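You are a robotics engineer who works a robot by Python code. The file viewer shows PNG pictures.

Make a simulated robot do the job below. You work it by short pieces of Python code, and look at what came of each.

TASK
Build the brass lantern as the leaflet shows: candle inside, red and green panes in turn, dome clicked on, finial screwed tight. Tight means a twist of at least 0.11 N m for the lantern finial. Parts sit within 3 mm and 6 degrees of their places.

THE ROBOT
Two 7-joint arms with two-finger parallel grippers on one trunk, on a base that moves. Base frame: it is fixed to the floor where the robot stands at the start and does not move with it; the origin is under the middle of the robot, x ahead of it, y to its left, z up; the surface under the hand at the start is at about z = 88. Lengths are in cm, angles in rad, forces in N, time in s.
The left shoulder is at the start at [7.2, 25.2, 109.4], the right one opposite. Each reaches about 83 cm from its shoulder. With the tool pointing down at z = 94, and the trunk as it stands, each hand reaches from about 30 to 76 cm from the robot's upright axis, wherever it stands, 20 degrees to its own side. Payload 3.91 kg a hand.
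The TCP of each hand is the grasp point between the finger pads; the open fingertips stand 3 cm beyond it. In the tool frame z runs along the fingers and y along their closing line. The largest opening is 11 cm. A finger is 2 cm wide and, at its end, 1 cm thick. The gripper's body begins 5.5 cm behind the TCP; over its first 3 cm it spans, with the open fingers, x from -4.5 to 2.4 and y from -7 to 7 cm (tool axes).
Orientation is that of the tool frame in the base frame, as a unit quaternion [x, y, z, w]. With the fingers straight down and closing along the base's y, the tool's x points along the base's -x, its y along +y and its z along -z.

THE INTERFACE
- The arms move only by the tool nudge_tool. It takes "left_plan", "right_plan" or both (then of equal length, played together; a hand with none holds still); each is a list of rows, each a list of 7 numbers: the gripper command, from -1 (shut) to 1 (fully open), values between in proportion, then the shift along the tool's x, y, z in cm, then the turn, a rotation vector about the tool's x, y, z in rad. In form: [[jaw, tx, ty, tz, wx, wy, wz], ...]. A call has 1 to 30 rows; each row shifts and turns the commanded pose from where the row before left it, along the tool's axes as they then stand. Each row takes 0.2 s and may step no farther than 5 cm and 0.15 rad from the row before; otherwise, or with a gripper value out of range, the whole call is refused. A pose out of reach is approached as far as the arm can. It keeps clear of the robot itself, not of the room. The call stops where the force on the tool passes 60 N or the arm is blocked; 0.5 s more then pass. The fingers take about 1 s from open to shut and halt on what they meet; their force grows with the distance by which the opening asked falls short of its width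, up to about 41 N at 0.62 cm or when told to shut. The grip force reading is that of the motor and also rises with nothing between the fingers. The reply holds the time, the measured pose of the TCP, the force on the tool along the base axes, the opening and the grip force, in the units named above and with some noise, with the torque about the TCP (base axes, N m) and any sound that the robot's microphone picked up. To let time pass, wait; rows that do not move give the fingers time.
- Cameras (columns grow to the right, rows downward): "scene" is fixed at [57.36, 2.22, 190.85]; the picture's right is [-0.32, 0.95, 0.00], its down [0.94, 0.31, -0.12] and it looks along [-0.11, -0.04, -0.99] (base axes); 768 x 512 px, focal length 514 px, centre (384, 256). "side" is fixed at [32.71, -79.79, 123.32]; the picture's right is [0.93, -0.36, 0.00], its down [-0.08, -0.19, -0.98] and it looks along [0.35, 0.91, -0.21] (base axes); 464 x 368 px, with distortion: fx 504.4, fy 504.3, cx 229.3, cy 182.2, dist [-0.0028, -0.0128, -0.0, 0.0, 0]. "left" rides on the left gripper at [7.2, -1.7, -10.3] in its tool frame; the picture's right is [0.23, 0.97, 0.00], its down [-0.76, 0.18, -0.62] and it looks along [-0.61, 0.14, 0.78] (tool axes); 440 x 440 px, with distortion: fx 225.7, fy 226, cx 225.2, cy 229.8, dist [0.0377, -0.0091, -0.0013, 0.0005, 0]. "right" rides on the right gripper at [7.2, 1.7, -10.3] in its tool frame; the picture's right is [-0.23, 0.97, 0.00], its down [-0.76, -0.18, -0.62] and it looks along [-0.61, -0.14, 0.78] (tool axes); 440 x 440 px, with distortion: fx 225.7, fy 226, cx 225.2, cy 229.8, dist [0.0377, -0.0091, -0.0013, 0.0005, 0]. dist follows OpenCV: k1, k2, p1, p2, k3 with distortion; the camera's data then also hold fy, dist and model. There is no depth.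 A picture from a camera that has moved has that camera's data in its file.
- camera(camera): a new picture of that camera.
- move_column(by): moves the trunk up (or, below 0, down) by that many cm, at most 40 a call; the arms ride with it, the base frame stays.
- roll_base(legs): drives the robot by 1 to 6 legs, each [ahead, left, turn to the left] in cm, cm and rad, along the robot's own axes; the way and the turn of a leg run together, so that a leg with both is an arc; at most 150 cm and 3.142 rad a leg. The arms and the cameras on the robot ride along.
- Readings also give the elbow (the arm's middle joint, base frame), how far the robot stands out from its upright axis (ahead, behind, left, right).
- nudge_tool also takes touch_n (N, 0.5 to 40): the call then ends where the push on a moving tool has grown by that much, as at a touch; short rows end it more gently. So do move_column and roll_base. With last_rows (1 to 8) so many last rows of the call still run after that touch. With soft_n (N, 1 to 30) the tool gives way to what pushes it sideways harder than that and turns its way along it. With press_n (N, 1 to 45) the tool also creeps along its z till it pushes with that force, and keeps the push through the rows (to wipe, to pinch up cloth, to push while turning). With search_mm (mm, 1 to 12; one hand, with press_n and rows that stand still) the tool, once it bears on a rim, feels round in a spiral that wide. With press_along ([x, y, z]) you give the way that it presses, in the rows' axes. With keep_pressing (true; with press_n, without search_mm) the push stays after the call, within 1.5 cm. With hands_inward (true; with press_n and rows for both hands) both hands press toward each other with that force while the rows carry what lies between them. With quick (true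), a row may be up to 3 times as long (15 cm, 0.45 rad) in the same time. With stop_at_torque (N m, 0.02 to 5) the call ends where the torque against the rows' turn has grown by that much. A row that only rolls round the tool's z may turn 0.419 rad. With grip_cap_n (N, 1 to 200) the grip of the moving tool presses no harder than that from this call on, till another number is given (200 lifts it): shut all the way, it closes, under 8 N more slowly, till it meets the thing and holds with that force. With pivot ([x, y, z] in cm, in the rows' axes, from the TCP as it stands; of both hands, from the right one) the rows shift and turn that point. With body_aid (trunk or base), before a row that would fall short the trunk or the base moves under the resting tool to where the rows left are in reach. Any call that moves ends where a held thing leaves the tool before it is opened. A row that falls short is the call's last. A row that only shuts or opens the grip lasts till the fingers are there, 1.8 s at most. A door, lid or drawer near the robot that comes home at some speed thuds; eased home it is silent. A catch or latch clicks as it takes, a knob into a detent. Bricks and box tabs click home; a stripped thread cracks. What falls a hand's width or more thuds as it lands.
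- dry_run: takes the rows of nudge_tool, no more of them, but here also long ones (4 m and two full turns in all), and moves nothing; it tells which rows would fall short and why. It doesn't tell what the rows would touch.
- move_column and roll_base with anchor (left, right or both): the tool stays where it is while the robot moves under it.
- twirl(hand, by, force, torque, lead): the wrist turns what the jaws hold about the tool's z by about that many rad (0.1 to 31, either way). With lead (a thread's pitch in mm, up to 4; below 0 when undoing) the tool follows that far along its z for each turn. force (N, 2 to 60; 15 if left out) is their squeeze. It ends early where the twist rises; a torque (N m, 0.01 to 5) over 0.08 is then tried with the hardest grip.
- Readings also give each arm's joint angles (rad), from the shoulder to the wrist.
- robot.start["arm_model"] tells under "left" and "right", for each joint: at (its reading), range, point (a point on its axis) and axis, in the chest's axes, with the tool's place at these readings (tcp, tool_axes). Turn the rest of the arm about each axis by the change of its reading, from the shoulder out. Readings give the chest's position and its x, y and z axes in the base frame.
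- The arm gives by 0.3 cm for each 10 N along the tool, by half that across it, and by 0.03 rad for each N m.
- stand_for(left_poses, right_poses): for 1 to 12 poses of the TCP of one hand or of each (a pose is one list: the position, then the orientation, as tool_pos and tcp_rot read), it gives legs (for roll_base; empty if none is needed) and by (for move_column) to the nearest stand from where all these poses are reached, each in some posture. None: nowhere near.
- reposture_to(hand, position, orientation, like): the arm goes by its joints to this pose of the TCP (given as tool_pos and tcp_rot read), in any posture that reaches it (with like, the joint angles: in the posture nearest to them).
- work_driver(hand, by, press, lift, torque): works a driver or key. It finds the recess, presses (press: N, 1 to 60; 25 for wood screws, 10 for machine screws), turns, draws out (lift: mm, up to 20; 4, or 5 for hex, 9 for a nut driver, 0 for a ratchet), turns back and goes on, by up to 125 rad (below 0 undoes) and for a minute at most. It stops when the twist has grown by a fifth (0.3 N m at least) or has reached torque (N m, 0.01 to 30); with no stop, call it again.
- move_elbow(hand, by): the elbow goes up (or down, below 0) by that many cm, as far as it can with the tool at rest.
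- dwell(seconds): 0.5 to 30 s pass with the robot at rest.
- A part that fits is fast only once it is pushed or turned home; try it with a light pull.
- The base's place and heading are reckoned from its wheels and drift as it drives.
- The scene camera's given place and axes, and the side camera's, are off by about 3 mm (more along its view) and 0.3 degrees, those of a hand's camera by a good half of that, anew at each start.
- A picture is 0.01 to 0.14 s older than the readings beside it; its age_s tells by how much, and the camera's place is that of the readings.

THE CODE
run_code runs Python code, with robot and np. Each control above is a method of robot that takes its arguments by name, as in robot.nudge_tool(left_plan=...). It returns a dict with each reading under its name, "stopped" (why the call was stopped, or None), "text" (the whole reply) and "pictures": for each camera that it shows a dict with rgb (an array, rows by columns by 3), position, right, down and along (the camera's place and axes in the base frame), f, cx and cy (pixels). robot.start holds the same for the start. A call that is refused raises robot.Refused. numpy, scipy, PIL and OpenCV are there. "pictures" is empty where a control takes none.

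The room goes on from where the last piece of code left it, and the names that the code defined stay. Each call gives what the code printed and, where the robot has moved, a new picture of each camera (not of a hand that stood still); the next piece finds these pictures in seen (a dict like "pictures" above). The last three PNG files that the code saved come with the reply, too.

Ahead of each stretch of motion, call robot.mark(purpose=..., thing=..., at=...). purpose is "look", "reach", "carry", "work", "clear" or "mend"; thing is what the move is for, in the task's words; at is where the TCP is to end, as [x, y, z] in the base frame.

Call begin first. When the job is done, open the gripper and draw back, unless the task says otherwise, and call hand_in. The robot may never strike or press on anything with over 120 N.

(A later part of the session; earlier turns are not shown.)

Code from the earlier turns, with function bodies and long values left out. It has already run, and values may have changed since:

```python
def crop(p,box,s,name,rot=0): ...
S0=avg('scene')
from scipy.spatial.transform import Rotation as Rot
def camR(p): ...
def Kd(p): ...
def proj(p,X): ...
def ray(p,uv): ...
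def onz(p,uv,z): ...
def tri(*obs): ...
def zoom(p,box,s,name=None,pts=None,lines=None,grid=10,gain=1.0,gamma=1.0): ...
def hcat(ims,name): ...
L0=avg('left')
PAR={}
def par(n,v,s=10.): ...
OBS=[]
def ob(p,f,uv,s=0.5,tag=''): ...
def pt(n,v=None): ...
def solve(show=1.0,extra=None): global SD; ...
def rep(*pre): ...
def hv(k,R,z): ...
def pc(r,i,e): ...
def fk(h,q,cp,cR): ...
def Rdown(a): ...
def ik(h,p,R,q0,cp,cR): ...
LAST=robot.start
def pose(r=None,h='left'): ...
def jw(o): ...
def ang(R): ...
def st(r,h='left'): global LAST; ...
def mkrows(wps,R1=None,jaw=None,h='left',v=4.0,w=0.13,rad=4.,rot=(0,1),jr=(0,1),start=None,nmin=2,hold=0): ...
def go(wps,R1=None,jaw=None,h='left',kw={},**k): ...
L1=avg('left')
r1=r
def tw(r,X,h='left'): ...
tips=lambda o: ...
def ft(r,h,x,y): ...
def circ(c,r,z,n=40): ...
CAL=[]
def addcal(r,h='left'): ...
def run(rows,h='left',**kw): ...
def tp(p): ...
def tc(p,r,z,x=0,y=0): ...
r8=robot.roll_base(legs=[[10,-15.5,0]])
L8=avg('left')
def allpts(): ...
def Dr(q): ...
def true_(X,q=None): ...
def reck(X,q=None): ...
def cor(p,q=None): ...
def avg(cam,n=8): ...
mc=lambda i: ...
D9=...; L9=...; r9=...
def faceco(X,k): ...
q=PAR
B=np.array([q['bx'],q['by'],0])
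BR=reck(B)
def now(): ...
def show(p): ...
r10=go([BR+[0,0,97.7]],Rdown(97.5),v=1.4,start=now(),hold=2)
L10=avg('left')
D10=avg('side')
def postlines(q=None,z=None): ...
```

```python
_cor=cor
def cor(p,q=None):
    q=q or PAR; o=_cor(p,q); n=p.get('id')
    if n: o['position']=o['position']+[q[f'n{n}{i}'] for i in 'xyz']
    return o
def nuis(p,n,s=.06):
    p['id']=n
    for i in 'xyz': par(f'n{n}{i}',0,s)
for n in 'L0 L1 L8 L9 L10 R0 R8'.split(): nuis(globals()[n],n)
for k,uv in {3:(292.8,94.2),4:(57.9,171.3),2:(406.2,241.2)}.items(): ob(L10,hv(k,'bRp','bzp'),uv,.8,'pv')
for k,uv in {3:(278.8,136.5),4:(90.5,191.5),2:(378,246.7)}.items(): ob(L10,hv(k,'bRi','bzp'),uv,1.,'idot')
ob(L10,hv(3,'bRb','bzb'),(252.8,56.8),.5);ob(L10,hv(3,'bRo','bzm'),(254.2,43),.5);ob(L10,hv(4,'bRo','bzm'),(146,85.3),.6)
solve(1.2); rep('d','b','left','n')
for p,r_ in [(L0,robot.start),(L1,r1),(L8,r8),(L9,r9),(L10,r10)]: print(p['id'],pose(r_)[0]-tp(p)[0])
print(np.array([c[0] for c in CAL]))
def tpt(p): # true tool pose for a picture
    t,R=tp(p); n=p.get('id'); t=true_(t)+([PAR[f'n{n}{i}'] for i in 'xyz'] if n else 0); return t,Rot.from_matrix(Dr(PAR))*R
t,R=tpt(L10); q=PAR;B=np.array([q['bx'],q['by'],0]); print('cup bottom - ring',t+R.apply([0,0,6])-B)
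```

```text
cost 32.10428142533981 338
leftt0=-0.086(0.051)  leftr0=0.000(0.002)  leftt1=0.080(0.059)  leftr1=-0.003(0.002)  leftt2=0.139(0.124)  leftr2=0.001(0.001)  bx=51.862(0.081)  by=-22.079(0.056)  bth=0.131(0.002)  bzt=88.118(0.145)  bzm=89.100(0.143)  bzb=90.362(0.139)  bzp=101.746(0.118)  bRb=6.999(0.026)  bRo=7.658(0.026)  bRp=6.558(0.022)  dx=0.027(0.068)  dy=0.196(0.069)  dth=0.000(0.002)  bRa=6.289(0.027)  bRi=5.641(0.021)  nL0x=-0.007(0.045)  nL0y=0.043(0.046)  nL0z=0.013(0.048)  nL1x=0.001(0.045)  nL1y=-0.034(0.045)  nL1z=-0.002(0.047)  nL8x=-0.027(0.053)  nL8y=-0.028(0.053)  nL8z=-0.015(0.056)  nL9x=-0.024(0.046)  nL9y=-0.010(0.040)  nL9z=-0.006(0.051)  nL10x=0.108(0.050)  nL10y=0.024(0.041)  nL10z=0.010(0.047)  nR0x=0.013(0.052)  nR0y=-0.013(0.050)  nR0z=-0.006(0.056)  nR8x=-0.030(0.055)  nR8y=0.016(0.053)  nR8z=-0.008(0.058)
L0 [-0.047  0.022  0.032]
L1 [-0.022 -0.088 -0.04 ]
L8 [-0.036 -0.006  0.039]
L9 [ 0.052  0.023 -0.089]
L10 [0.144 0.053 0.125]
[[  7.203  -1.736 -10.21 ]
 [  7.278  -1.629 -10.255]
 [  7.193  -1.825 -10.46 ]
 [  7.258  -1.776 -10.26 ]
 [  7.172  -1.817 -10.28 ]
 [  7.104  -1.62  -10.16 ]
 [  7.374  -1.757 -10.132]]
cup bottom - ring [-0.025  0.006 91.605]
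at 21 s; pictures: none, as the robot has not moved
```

```python
def now():
    t,R=tp(robot.camera(camera='left')['pictures']['left']); t2,R2=pose()
    return (t+t2)/2,Rot.concatenate([R,R2]).mean()
t,R=now()
r11=go([t+[0.02,0,-1.6]],jaw=-1,v=.17,start=(t,R),kw=dict(touch_n=4))
L11=avg('left');D11=avg('side');show(L11)
hcat([zoom(cor(L11),(180,115,275,215),9,lines=[circ(B,2.25,q['bzb']+.55),circ(B,2.55,q['bzb']+.55)],gamma=.7),zoom(cor(D11),(150,190,260,350),6,gamma=.7)],'a.png')
```

```text
t 23.8 stop stopped in row 11 (left hand): the force on the tool changed by as much as was asked; the commanded pose now lies on the row's line, as far along as the tool got p [ 51.81 -22.21  96.55] a 97.45 lean [-0.34 -0.02] F [0.3, -1.1, -0.4] T [0.07, 0.0, -0.01] open 2.95 grip 19.9 q [1.84, 0.051, -1.63, 1.574, -1.635, 1.508, -1.484]
  > left joints allow a turn about the tool's z of: [1.396, -4.538]
  > stopped in row 11 (left hand): the force on the tool changed by as much as was asked; the commanded pose now lies on the row's line, as far along as the tool got
tcp [ 51.854 -22.278  96.612] a 97.25 [-0.192 -0.054] chest [12.51, -15.59, 120.76]
at 24 s; pictures: scene, left, side, a.png
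```

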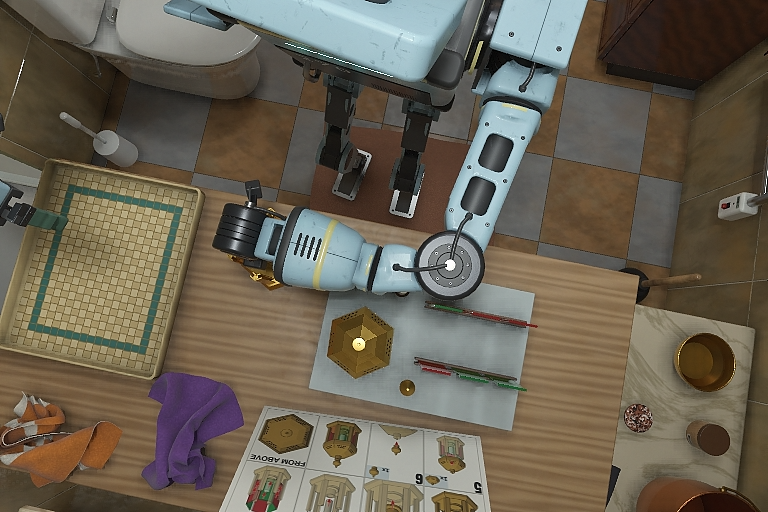

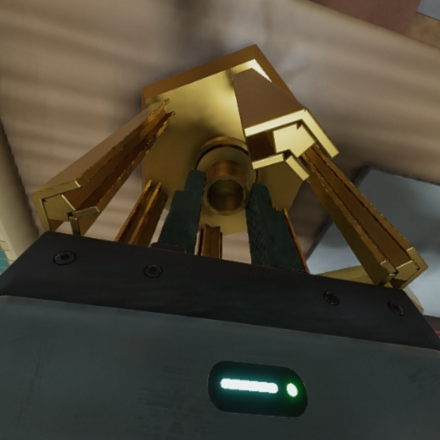

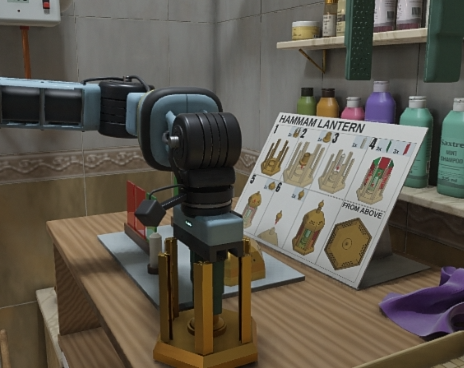

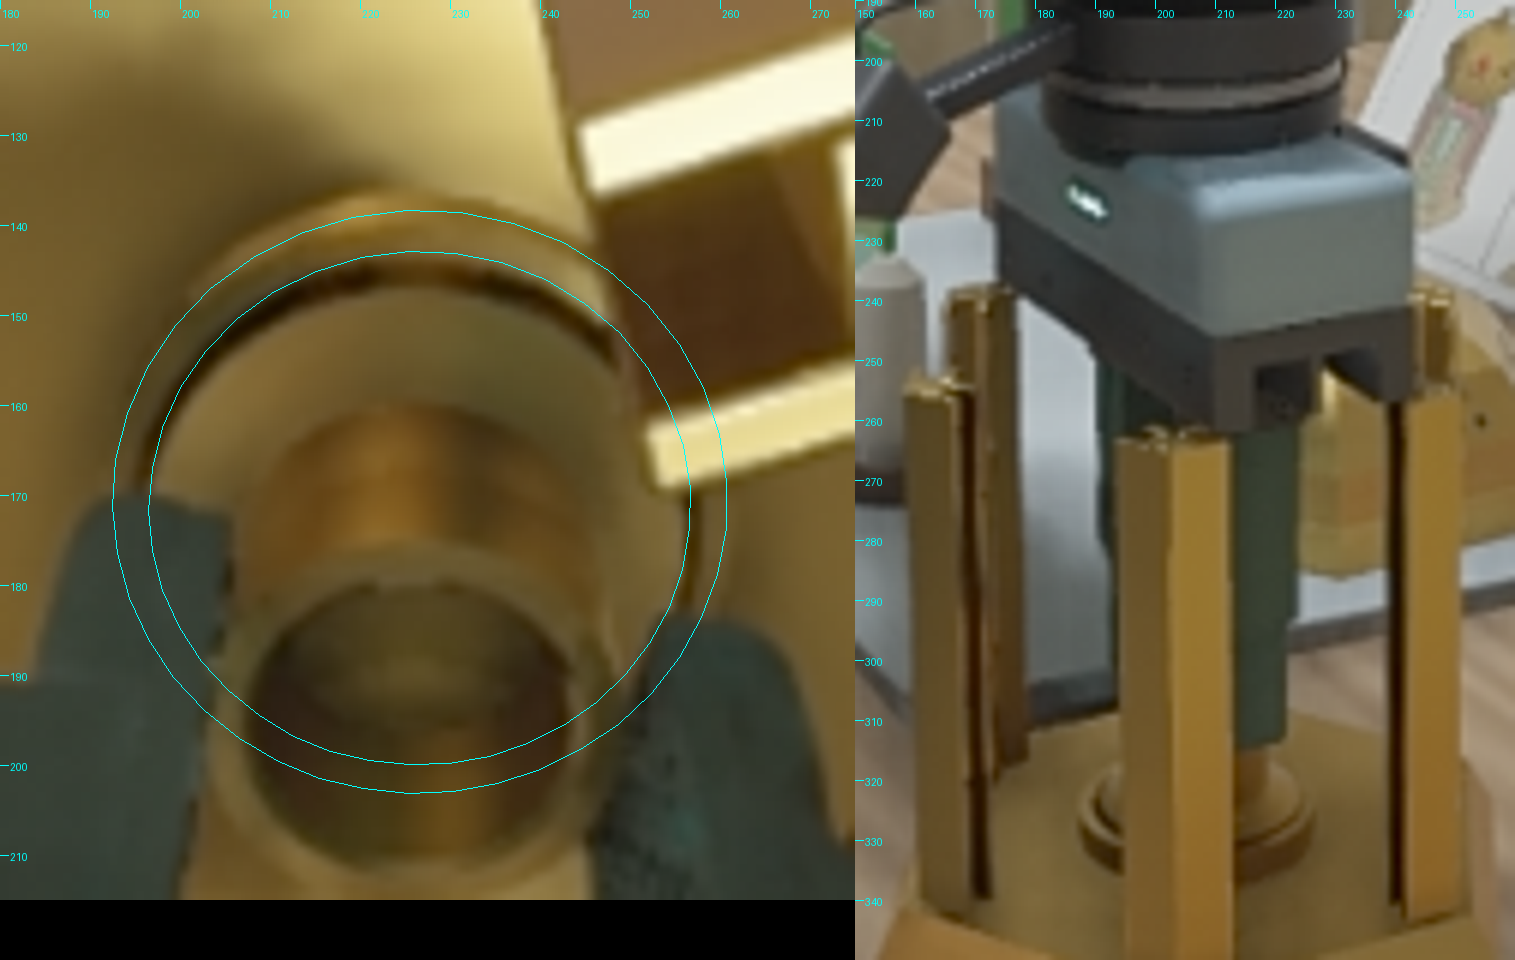

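```python
robot.mark(purpose='work',thing='candle cup',at=[51.85,-22.25,96.4])
r12=run([[-1,0,0,0,0,0,0]]*5,press_n=10)
L12=avg('left');D12=avg('side');show(L12)
hcat([zoom(cor(L12),(180,115,275,215),9,gamma=.7),zoom(cor(D12),(150,190,260,350),6,gamma=.7)],'a.png')
```

```text
t 25.0 stop None p [ 51.82 -22.21  96.55] a 97.45 lean [-0.23 -0.01] F [0.3, 0.8, 9.9] T [0.12, -0.07, 0.01] open 2.95 grip 19.9 q [1.84, 0.049, -1.63, 1.571, -1.637, 1.508, -1.485]
  > left joints allow a turn about the tool's z of: [1.396, -4.538]
tcp [ 51.954 -22.263  96.522] a 97.39 [-0.088  0.012] chest [12.46, -15.56, 120.72]
at 25 s; pictures: scene, side, a.png
```

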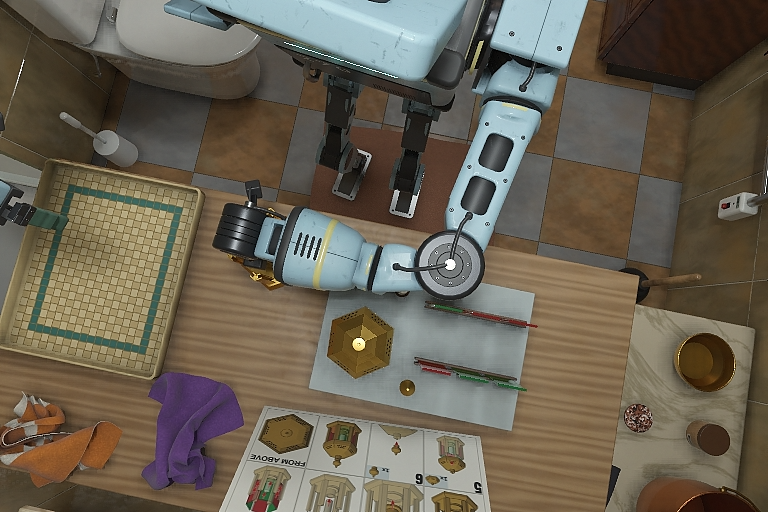

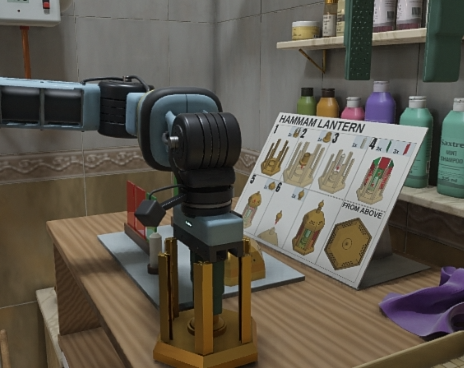

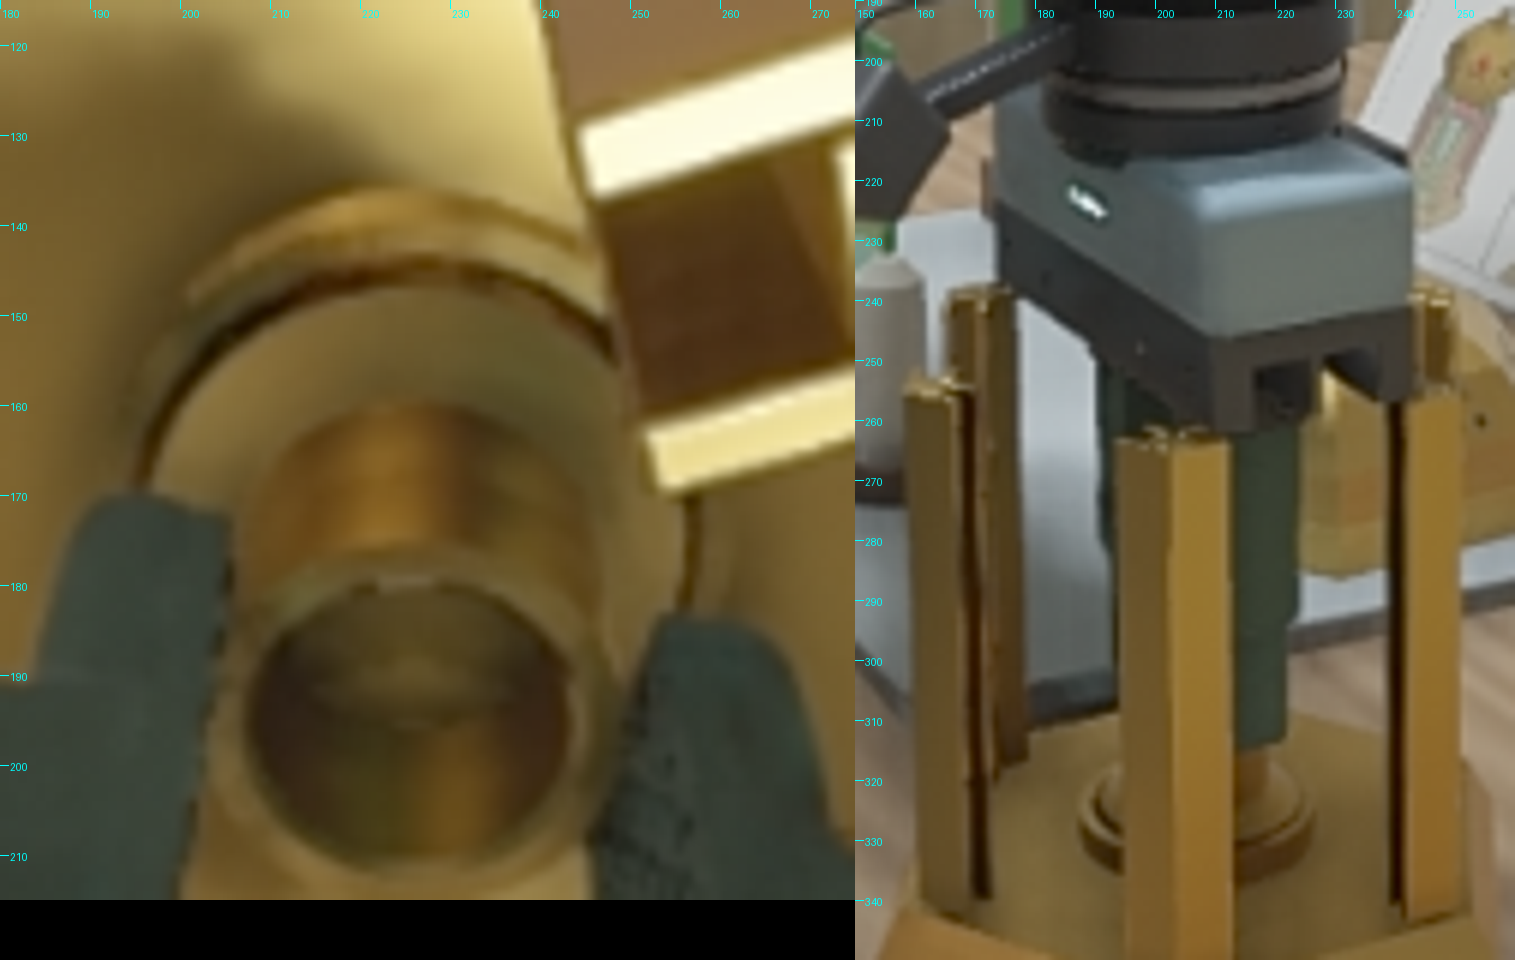

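```python
robot.mark(purpose='clear',thing='candle cup',at=[51.85,-22.25,107])
run([[jw(4.8),0,0,0,0,0,0]])
CAN=reck(pt('can')(PAR)); print(CAN)
robot.mark(purpose='reach',thing='candle',at=[CAN[0],CAN[1],95.6])
t,R=now()
r13=go([(t[0],t[1],109),(CAN[0],CAN[1]-1,108),(CAN[0],CAN[1],101.5)],Rdown(157.5),jw(5.2),v=2.3,rad=4,rot=(.25,.9),jr=(.3,.4),start=(t,R),hold=1)
L13=avg('left');D13=avg('side');S13=avg('scene');show(L13)
cc=pt('can')(PAR)
hcat([zoom(cor(L13),(180,110,275,210),8,lines=[circ(cc,1.1,95.5),circ(cc,1.1,89.8)],pts=[cc]),zoom(cor(S13),(245,220,310,285),10,lines=[circ(B,1.5,94.1)],pts=allpts())],'a.png')
```

```text
t 26.0 stop None p [ 51.82 -22.21  96.56] a 97.45 lean [-0.11 -0.01] F [-0.2, 0.8, 0.0] T [0.0, -0.01, 0.01] open 4.83 grip 0.1 q [1.84, 0.049, -1.63, 1.574, -1.637, 1.508, -1.482]
  > left joints allow a turn about the tool's z of: [1.396, -4.538]
[50.972  3.487 96.01 ]
t 30.7 stop None p [ 50.87   3.42 101.14] a 157.57 lean [-0.19  0.29] F [0.3, 0.1, -0.8] T [0.0, 0.0, 0.02] open 5.16 grip 0.0 q [1.887, 0.82, -1.545, 2.098, -1.578, 1.592, -0.686]
  > left joints allow a turn about the tool's z of: [2.269, -3.665]
tcp [ 50.92    3.356 101.163] a 157.44 [-0.202  0.267] chest [12.42, -15.64, 120.82]
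at 31 s; pictures: scene, left, side, a.png
```

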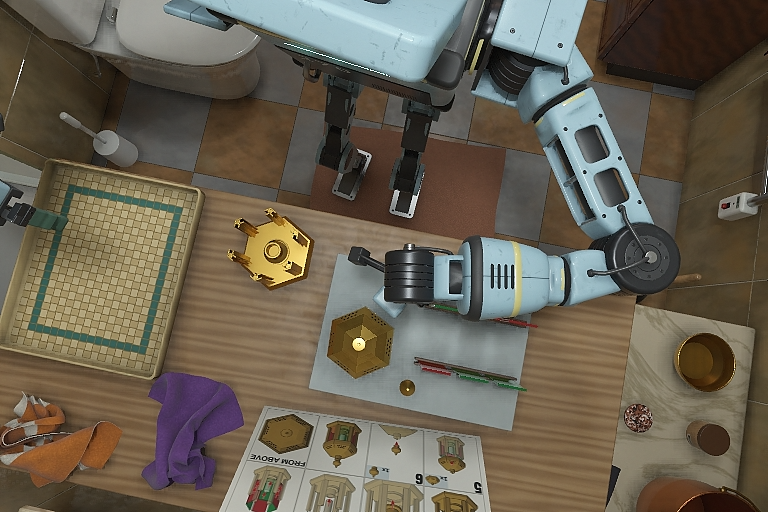

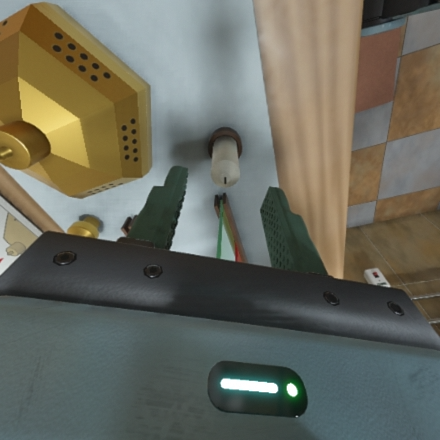

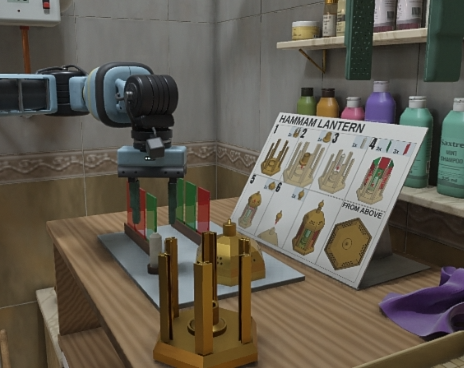

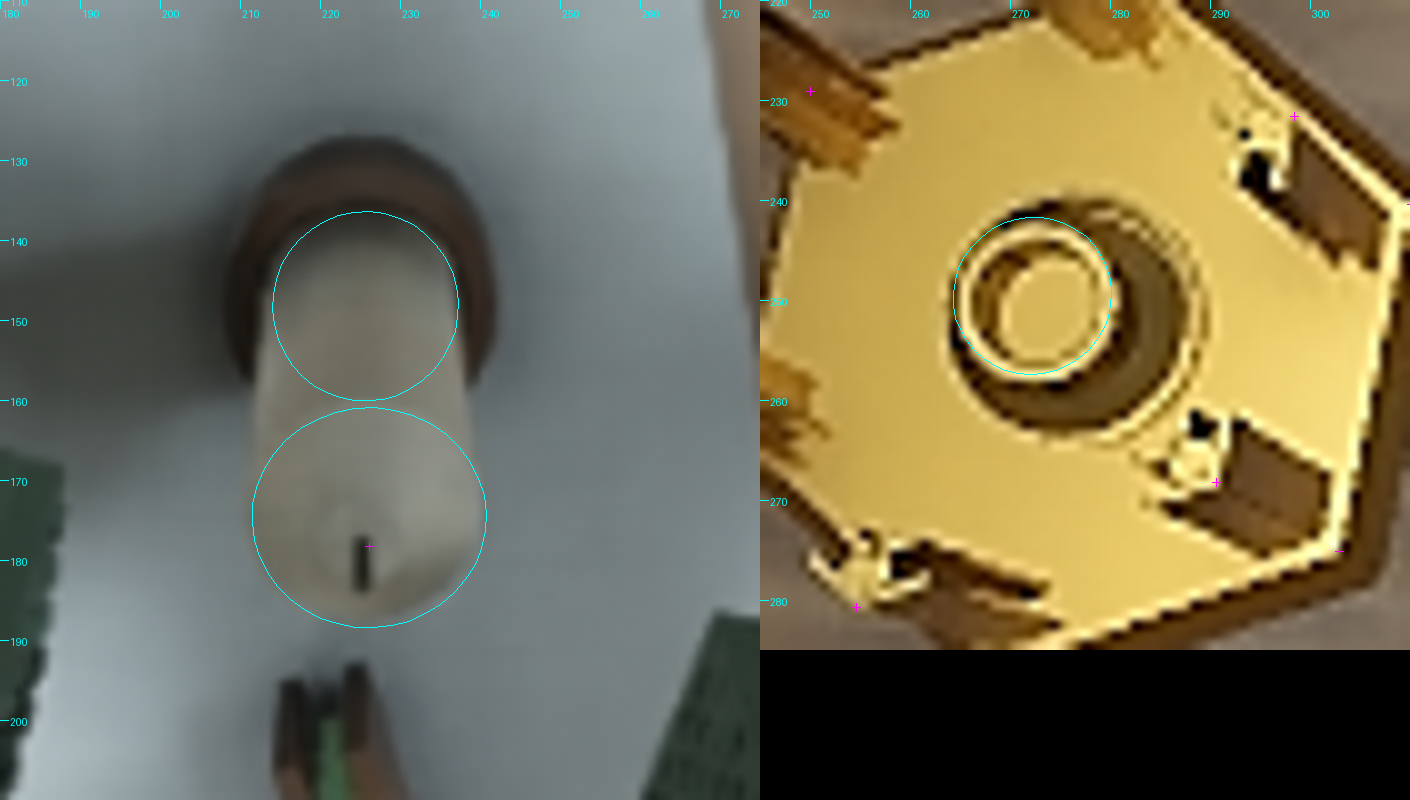

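```python
r14=go([(CAN[0]+.03,CAN[1]-.05,95.6)],Rdown(157.5),v=.9,start=now(),hold=1)
r14=run([[-1,0,0,0,0,0,0]],grip_cap_n=14); L14=avg('left'); show(L14); tg=now()[0]
assert 1.9<r14['left_opening']<2.4
robot.mark(purpose='carry',thing='candle',at=[51.85,-22.25,98.8])
BR=reck(B); t,R=now()
r15=go([(t[0],t[1],113),(BR[0],BR[1],113),(BR[0],BR[1],102.2)],Rdown(157.5),v=2.1,rad=4,start=(t,R))
L15=avg('left');D15=avg('side');show(L15)
cl=tg[2]-88.75; print(cl)
hcat([zoom(cor(L15),(180,110,275,230),8,lines=[circ(B,1.5,94.1),circ(B,1.2,94.1),true_(tc(L15,1.08,cl))],gamma=.7),zoom(cor(D15),(150,190,260,350),6,gamma=.7,lines=[true_(tc(L15,1.08,cl))])],'a.png')
```

```text
t 32.6 stop None p [50.93  3.42 95.5 ] a 157.41 lean [-0.13 -0.22] F [-0.6, -0.1, 0.4] T [0.0, 0.03, 0.03] open 5.16 grip 0.0 q [1.801, 0.822, -1.62, 2.084, -1.698, 1.492, -0.695]
  > left joints allow a turn about the tool's z of: [2.269, -3.665]
t 35.4 stop None p [50.95  3.37 95.5 ] a 157.41 lean [-0.13 -0.22] F [-0.1, 0.5, 0.1] T [0.0, -0.03, 0.0] open 2.12 grip 11.7 q [1.801, 0.82, -1.62, 2.082, -1.698, 1.492, -0.695]
  > left joints allow a turn about the tool's z of: [2.269, -3.665]
tcp [50.981  3.459 95.51 ] a 157.44 [-0.064 -0.1  ] chest [12.43, -15.64, 120.79]
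t 41.7 stop None p [ 51.84 -22.14 102.27] a 157.41 lean [ 0.03 -0.25] F [0.2, 0.3, 0.5] T [-0.01, -0.03, 0.0] open 2.12 grip 11.7 q [1.965, 0.056, -1.602, 1.585, -1.513, 1.539, -0.435]
  > left joints allow a turn about the tool's z of: [2.443, -3.491]
tcp [ 51.907 -22.217 102.38 ] a 157.44 [-0.052 -0.276] chest [12.39, -15.63, 120.88]
6.754941437837459
at 42 s; pictures: scene, left, side, a.png
```

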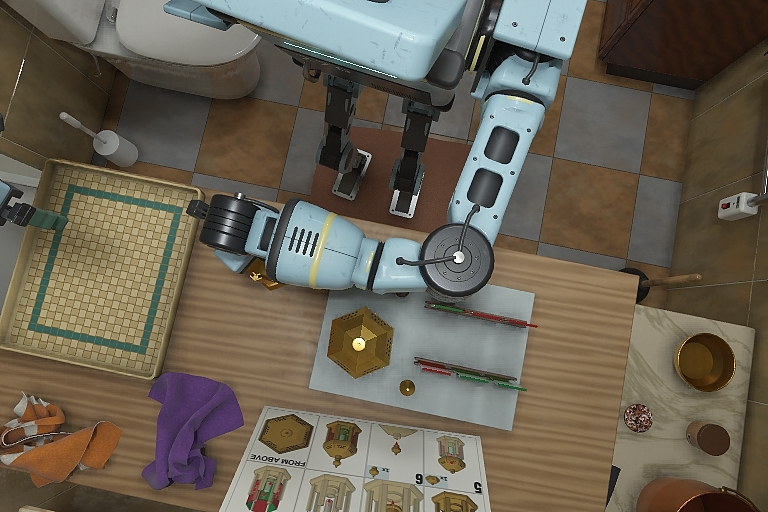

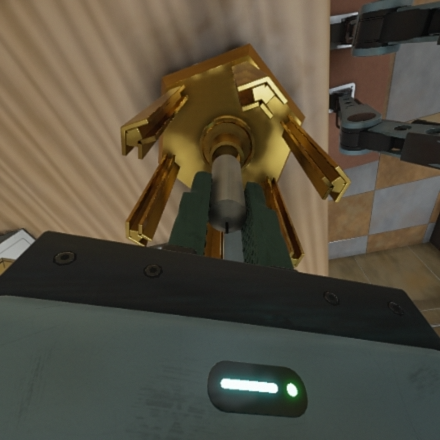

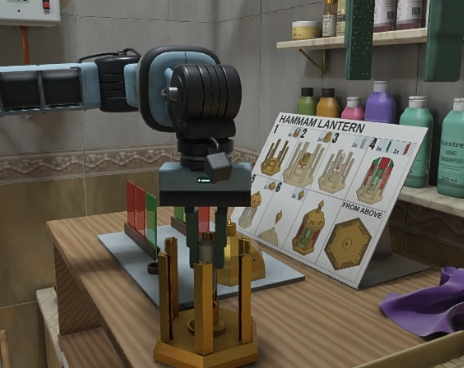

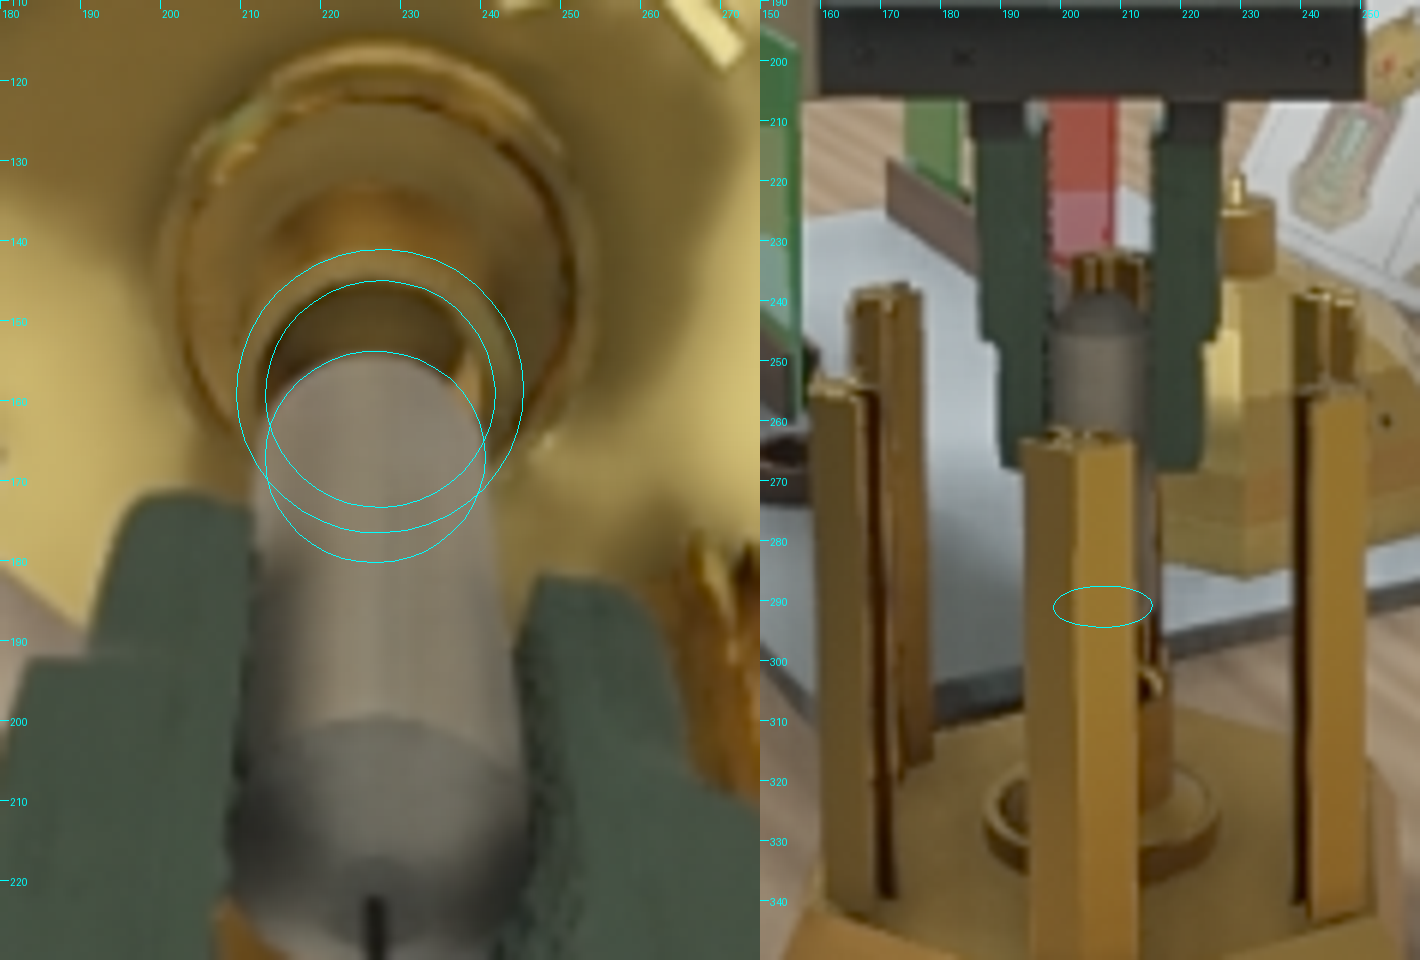

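```python
cu=proj(cor(L15),B+[0,0,94.1])[0]+[-1.3,-.3]; cw=onz(cor(L15),cu,94.1); t,R=tpt(L15); d=cw-(t+R.apply([0,0,cl])); print(d)
t,R=now()
r16=go([t+[d[0],d[1],-.8],t+[d[0],d[1],-4.2]],v=.3,rad=.4,start=(t,R),kw=dict(touch_n=4))
L16=avg('left');D16=avg('side');show(L16); print('bottom',now()[0][2]-cl)
hcat([zoom(cor(L16),(180,110,275,230),8,gamma=.7),zoom(cor(D16),(150,190,260,350),6,gamma=.7)],'a.png')
```

```text
[ 0.037 -0.068 -1.525]
t 45.7 stop stopped in row 17 (left hand): the force on the tool changed by as much as was asked; the commanded pose now lies on the row's line, as far along as the tool got p [ 51.96 -22.28  98.56] a 157.41 lean [-0.13 -0.22] F [0.1, 0.1, -0.1] T [-0.01, 0.03, 0.02] open 2.12 grip 11.6 q [1.908, 0.051, -1.649, 1.58, -1.571, 1.489, -0.435]
  > left joints allow a turn about the tool's z of: [2.443, -3.316]
  > stopped in row 17 (left hand): the force on the tool changed by as much as was asked; the commanded pose now lies on the row's line, as far along as the tool got
tcp [ 52.048 -22.245  98.511] a 157.41 [-0.042 -0.141] chest [12.38, -15.63, 120.88]
bottom 91.78055929040195
at 46 s; pictures: scene, left, side, a.png
```

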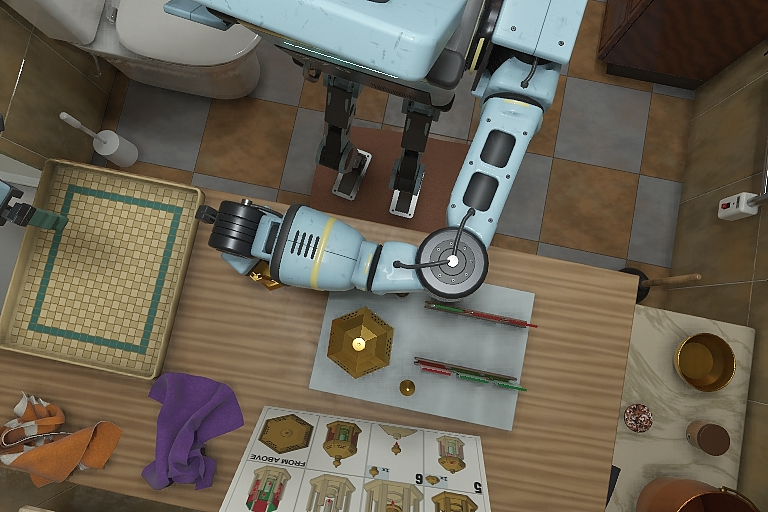

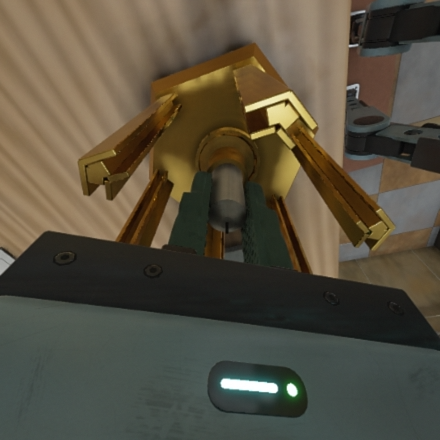

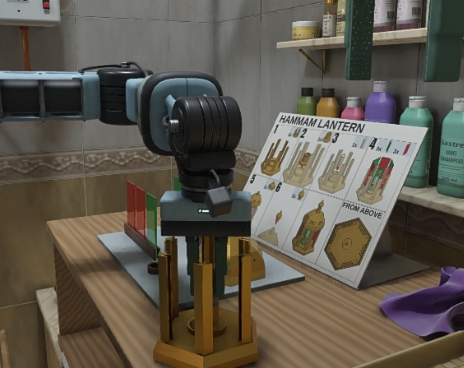

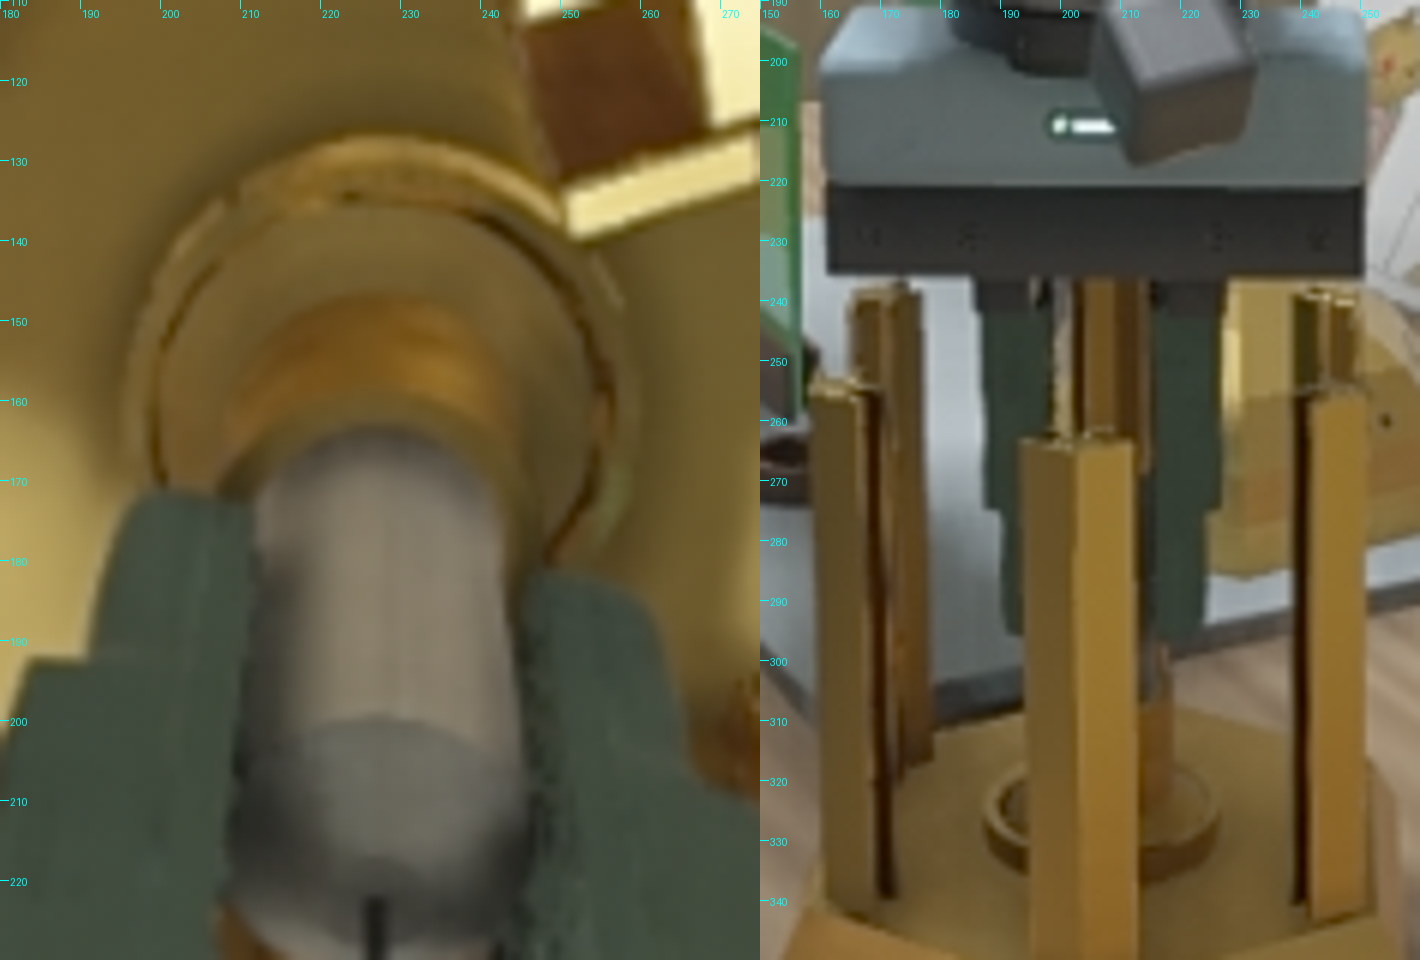

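```python
robot.mark(purpose='clear',thing='candle',at=[51.9,-22.25,108])
run([[jw(4.2),0,0,0,0,0,0]])
PP=reck(pc(0,0,0)(PAR)); RA=np.degrees(PAR['r0a']-PAR['dth'])+90; print(PP,RA)
robot.mark(purpose='reach',thing='green pane',at=[PP[0],PP[1],100.6])
t,R=now()
r17=go([(t[0],t[1],109.5),(PP[0],PP[1]-1,109),(PP[0],PP[1],105.3)],Rdown(RA),jw(3.2),v=2.5,rad=4,rot=(.22,.9),jr=(.3,.6),start=(t,R),hold=1)
L17=avg('left');D17=avg('side');S17=avg('scene');show(L17)
def panebox(c,a,zt,H=12.1,w=5.,th=.35):
    n=np.array([np.cos(a),np.sin(a),0]);u=np.array([-n[1],n[0],0]);c=np.array([c[0],c[1],zt])
    top=np.array([c+n*th/2*i+u*w/2*j for i,j in [(1,1),(1,-1),(-1,-1),(-1,1),(1,1)]]); return [top,top-[0,0,H]]
hcat([zoom(cor(L17),(180,85,275,245),7,lines=panebox(true_(PP),np.radians(RA),PAR['rz'])),zoom(cor(S17),(220,200,320,300),8,lines=[circ(B,1.1,98.6)],pts=allpts())],'a.png')
```

```text
t 46.2 stop None p [ 52.03 -22.29  98.49] a 157.41 lean [-0.13 -0.22] F [0.7, -0.2, -1.3] T [0.02, 0.0, -0.01] open 4.23 grip 0.1 q [1.908, 0.049, -1.649, 1.576, -1.571, 1.489, -0.436]
  > left joints allow a turn about the tool's z of: [2.443, -3.316]
[ 52.37   11.964 100.78 ] 186.64552826047088
t 51.2 stop None p [ 52.24  12.13 105.36] a 186.81 lean [0.39 0.27] F [-0.3, -0.5, -1.1] T [0.04, 0.0, -0.01] open 3.23 grip 0.1 q [1.988, 1.033, -1.532, 2.061, -1.491, 1.648, -0.422]
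  > left joints allow a turn about the tool's z of: [2.443, -3.316]
tcp [ 52.272  12.011 105.459] a 186.70 [0.297 0.264] chest [12.39, -15.63, 120.86]
at 51 s; pictures: scene, left, side, a.png
```

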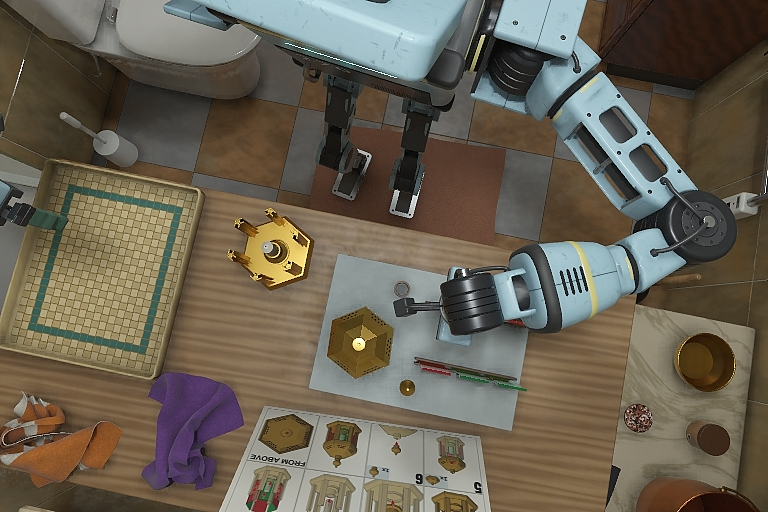

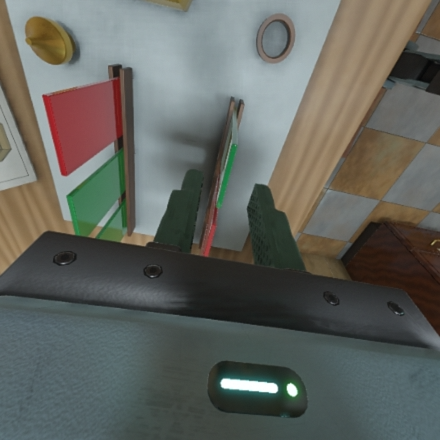

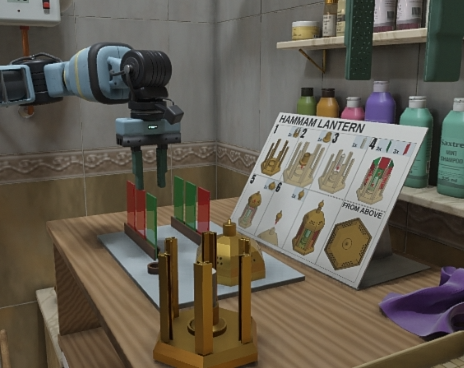

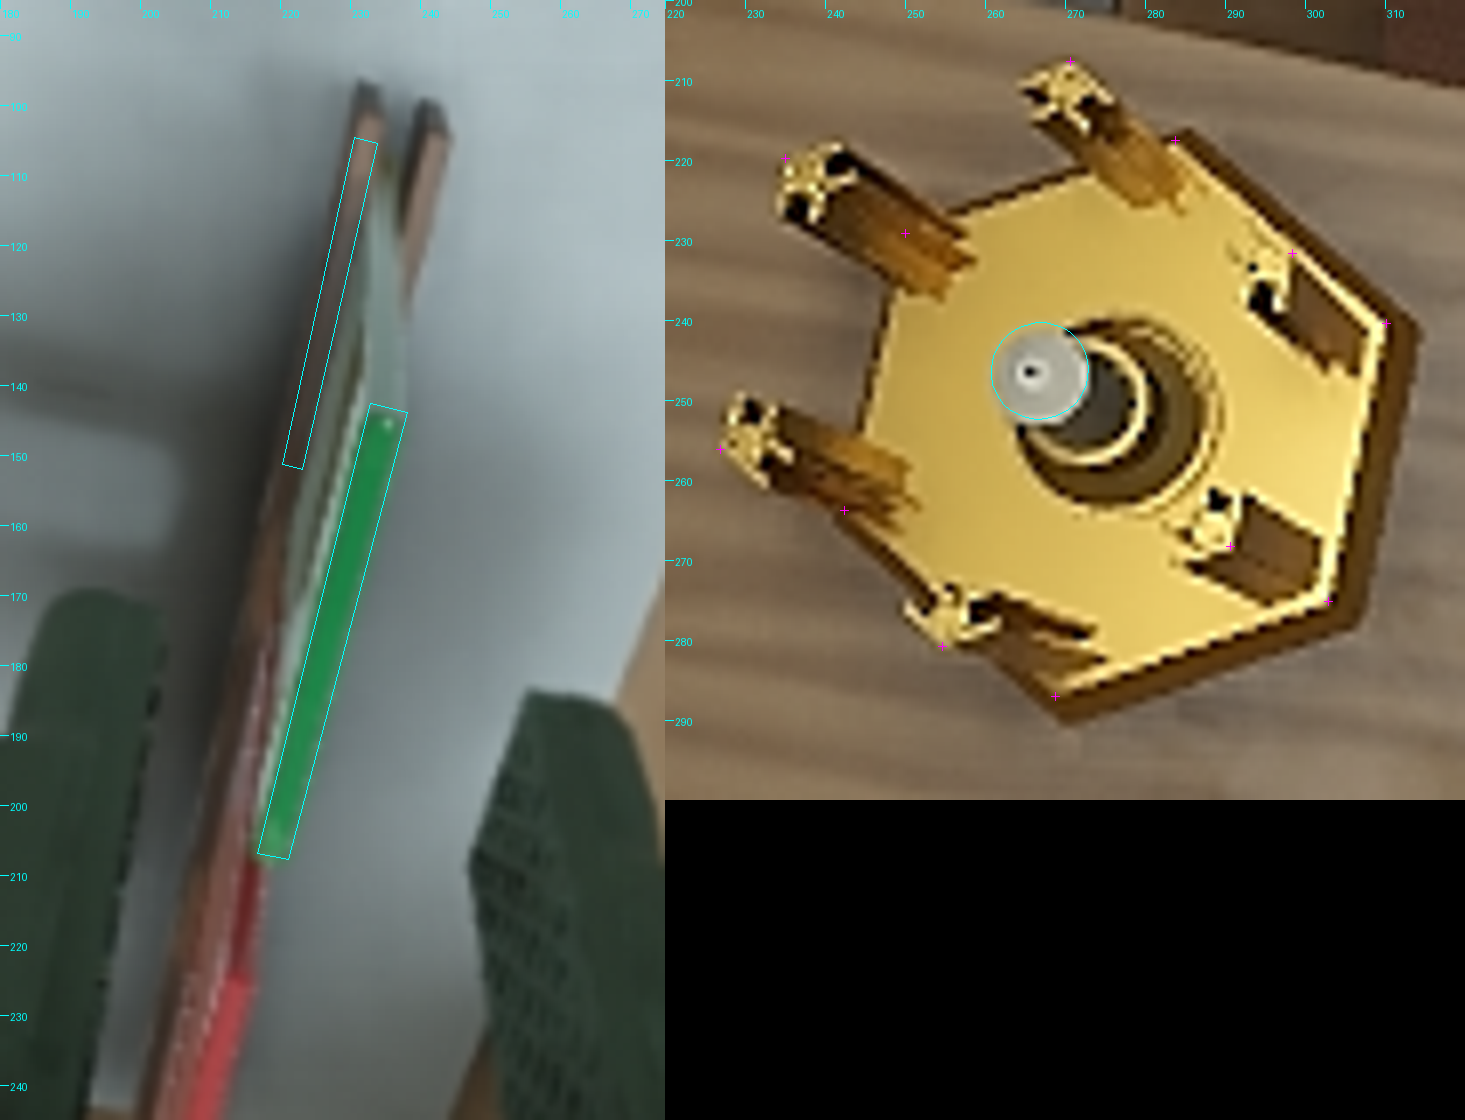

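```python
def rackco(X,r):
    q=PAR;a=q[f'r{r}a'];d=X[:2]-[q[f'r{r}x'],q[f'r{r}y']]; return np.array([d[0]*np.sin(a)-d[1]*np.cos(a),d[0]*np.cos(a)+d[1]*np.sin(a)])
for uv in [(232.8,101.8),(242,104.3)]: print(rackco(onz(cor(L17),uv,90.85),0))
for uv in [(427.5,301.8),(426.5,306.8),(526.5,322),(525.5,327)]: print('S',rackco(onz(cor(S0),uv,90.85),0))
for uv in [(416.5,358.5),(415.8,363.5),(516.5,379.5)]: print('S1',rackco(onz(cor(S0),uv,90.85),1))
for uv in [(48.3,18),(292.3,90),(219,83.3)]: print('L1',rackco(onz(cor(L1),uv,90.85),1))
zoom(cor(L17),(15,5,145,245),5,'a.png',lines=panebox(pc(1,0,0)(PAR),np.radians(RA),PAR['rz'])+panebox(pc(1,1,0)(PAR),np.radians(RA),PAR['rz']),pts=allpts())
```

```text
[ 0.15  -9.734]
[-0.767 -9.737]
S [-0.831 -9.609]
S [ 0.152 -9.616]
S [-0.83   9.798]
S [0.149 9.77 ]
S1 [-0.79  -9.623]
S1 [ 0.158 -9.572]
S1 [-0.747  9.75 ]
L1 [ -0.767 -10.026]
L1 [-0.765  9.839]
L1 [0.2  3.35]
at 51 s; pictures: a.png
```

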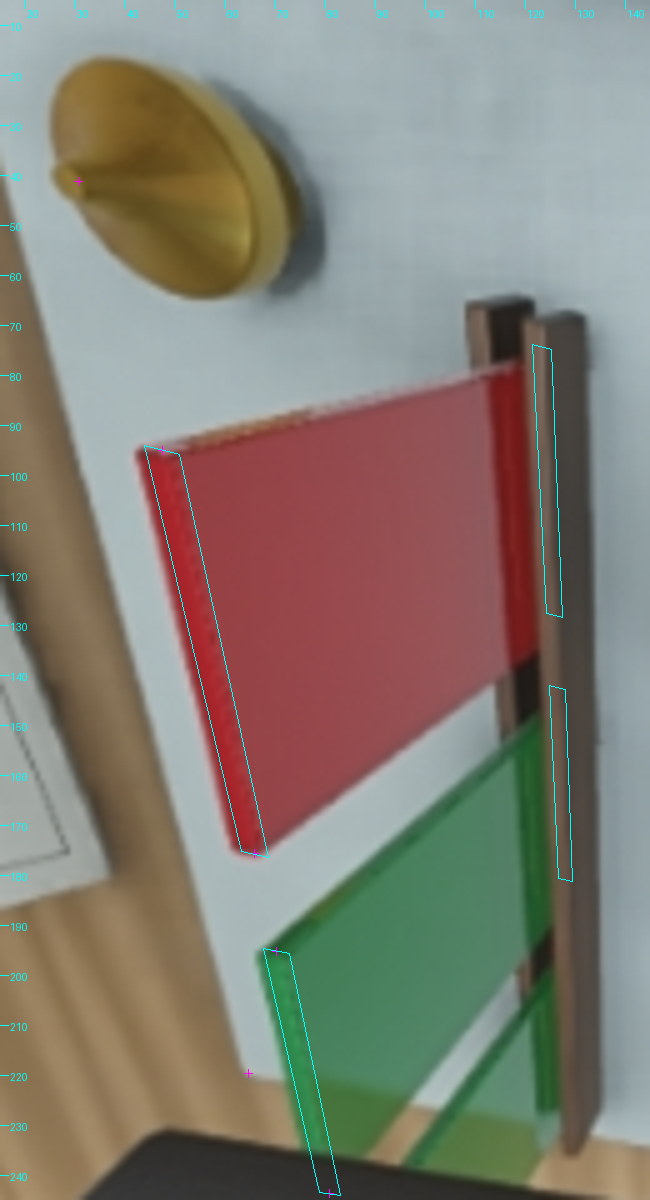

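```python
def grip_at(r,i):
    a=PAR[f'r{r}a']; p=reck(pc(r,i,0)(PAR)-0.28*np.array([np.sin(a),-np.cos(a),0])); p[2]=100.5; return p
def slot(k):
    a=PAR['bth']+np.pi/6+k*np.pi/3
    return np.array([PAR['bx']+5.21*np.cos(a),PAR['by']+5.21*np.sin(a),0]),(np.degrees(a-PAR['dth'])-60)%180+60
def take(g):
    go([g],Rdown(RA),v=.8,start=now(),hold=1)
    r=run([[-1,0,0,0,0,0,0]],grip_cap_n=20); t,R=now(); print('grip',t,ang(R),'want',g)
    assert .15<r['left_opening']<.5
    return t,R,avg('left')
def carry(k,name,dxy=(0,0,0)):
    s,a=slot(k); s=reck(s)+dxy; robot.mark(purpose='carry',thing=name,at=[s[0],s[1],102.2])
    t,R=now()
    rows=[[-1,0,0,-d,0,0,0] for d in (.3,.7,1.1,1.5)]; t2=t+R.apply([0,0,-3.6])
    r2=mkrows2([(t2[0],t2[1],117),(s[0],s[1],117),(s[0],s[1],114.5)],Rdown(a),start=(t2,R),rot=(.2,.9))
    return run(rows+r2)
def mkrows2(wps,R1,start,rot,v=3.0):
    # as mkrows, but already under way at the start
    import inspect
    p0,R0_=start; W=[p0]+[np.array(x,float) for x in wps]; pts=[W[0]]
    for i in range(1,len(W)-1):
        a=W[i-1]-W[i]; b=W[i+1]-W[i]; la=np.linalg.norm(a); lb=np.linalg.norm(b); ra=min(4,la*.9); rb=min(4,lb*.9)
        for t in np.linspace(0,1,12): pts.append(W[i]+(1-t)**2*a/la*ra+t*t*b/lb*rb)
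    pts.append(W[-1]); pts=np.array(pts); s=np.r_[0,np.cumsum(np.linalg.norm(np.diff(pts,axis=0),axis=1))]
    rv=(R1*R0_.inv()).as_rotvec()
    for n in range(4,27):
        t=(np.arange(n)+.5)/n; sp=np.sin(np.clip(np.minimum(t+.1,1-t)/.25,0,1)*np.pi/2); u=np.cumsum(sp)/sp.sum(); rows=[];p=p0;R=R0_
        for x in u:
            pn=np.array([np.interp(x*s[-1],s,pts[:,k]) for k in range(3)]); Rn=Rot.from_rotvec(rv*np.clip((x-rot[0])/(rot[1]-rot[0]),0,1))*R0_
            rows.append([-1.]+list(R.inv().apply(pn-p))+list((R.inv()*Rn).as_rotvec())); p=pn;R=Rn
        A=np.array(rows)
        if np.linalg.norm(A[:,1:4],axis=1).max()<=v and np.linalg.norm(A[:,4:],axis=1).max()<=.13: break
    return A.tolist()
tg,Rg,Lg=take(grip_at(0,0))
r18=carry(5,'green pane')
L18=avg('left');D18=avg('side');show(L18)
def held(p,x=0,y=0,zb=None):
    zb=tg[2]-88.75 if zb is None else zb; t,R=tpt(p)
    b=np.array([[x+2.5*j,y+.175*i,zb] for i,j in [(1,1),(1,-1),(-1,-1),(-1,1),(1,1)]]); return [t+R.apply(b),t+R.apply(b-[0,0,12.05])]
hcat([zoom(cor(L18),(190,75,280,200),9,lines=postlines()+held(L18),gamma=.8),zoom(cor(D18),(195,130,275,280),7,lines=postlines()+held(L18),gamma=.7)],'a.png')
```

```text
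t 53.1 stop None p [ 52.03  11.76 100.54] a 186.81 lean [-0.33  0.14] F [0.3, -0.1, 0.1] T [0.02, 0.02, -0.02] open 3.23 grip 0.1 q [1.915, 1.037, -1.599, 2.073, -1.578, 1.552, -0.415]
  > left joints allow a turn about the tool's z of: [2.443, -3.316]
t 55.3 stop None p [ 52.03  11.77 100.53] a 186.81 lean [ 0.02 -0.32] F [-0.1, 0.1, 0.7] T [0.0, -0.03, 0.01] open 0.36 grip 21.6 q [1.911, 1.042, -1.597, 2.075, -1.578, 1.545, -0.419]
  > left joints allow a turn about the tool's z of: [2.443, -3.316]
grip [ 51.979  11.775 100.558] (np.float64(186.77705539092355), array([-0.003, -0.35 ])) want [ 52.091  11.932 100.5  ]
t 60.2 stop None p [ 56.84 -24.31 114.16] a 157.32 lean [0.03 0.16] F [0.3, -0.3, -0.3] T [-0.02, -0.02, -0.02] open 0.36 grip 20.8 q [2.143, -0.072, -1.478, 1.222, -1.375, 1.721, -0.648]
  > left joints allow a turn about the tool's z of: [2.269, -3.84]
tcp [ 56.77  -24.381 114.185] a 157.23 [0.134 0.248] chest [12.39, -15.63, 120.87]
at 60 s; pictures: scene, left, side, a.png
```

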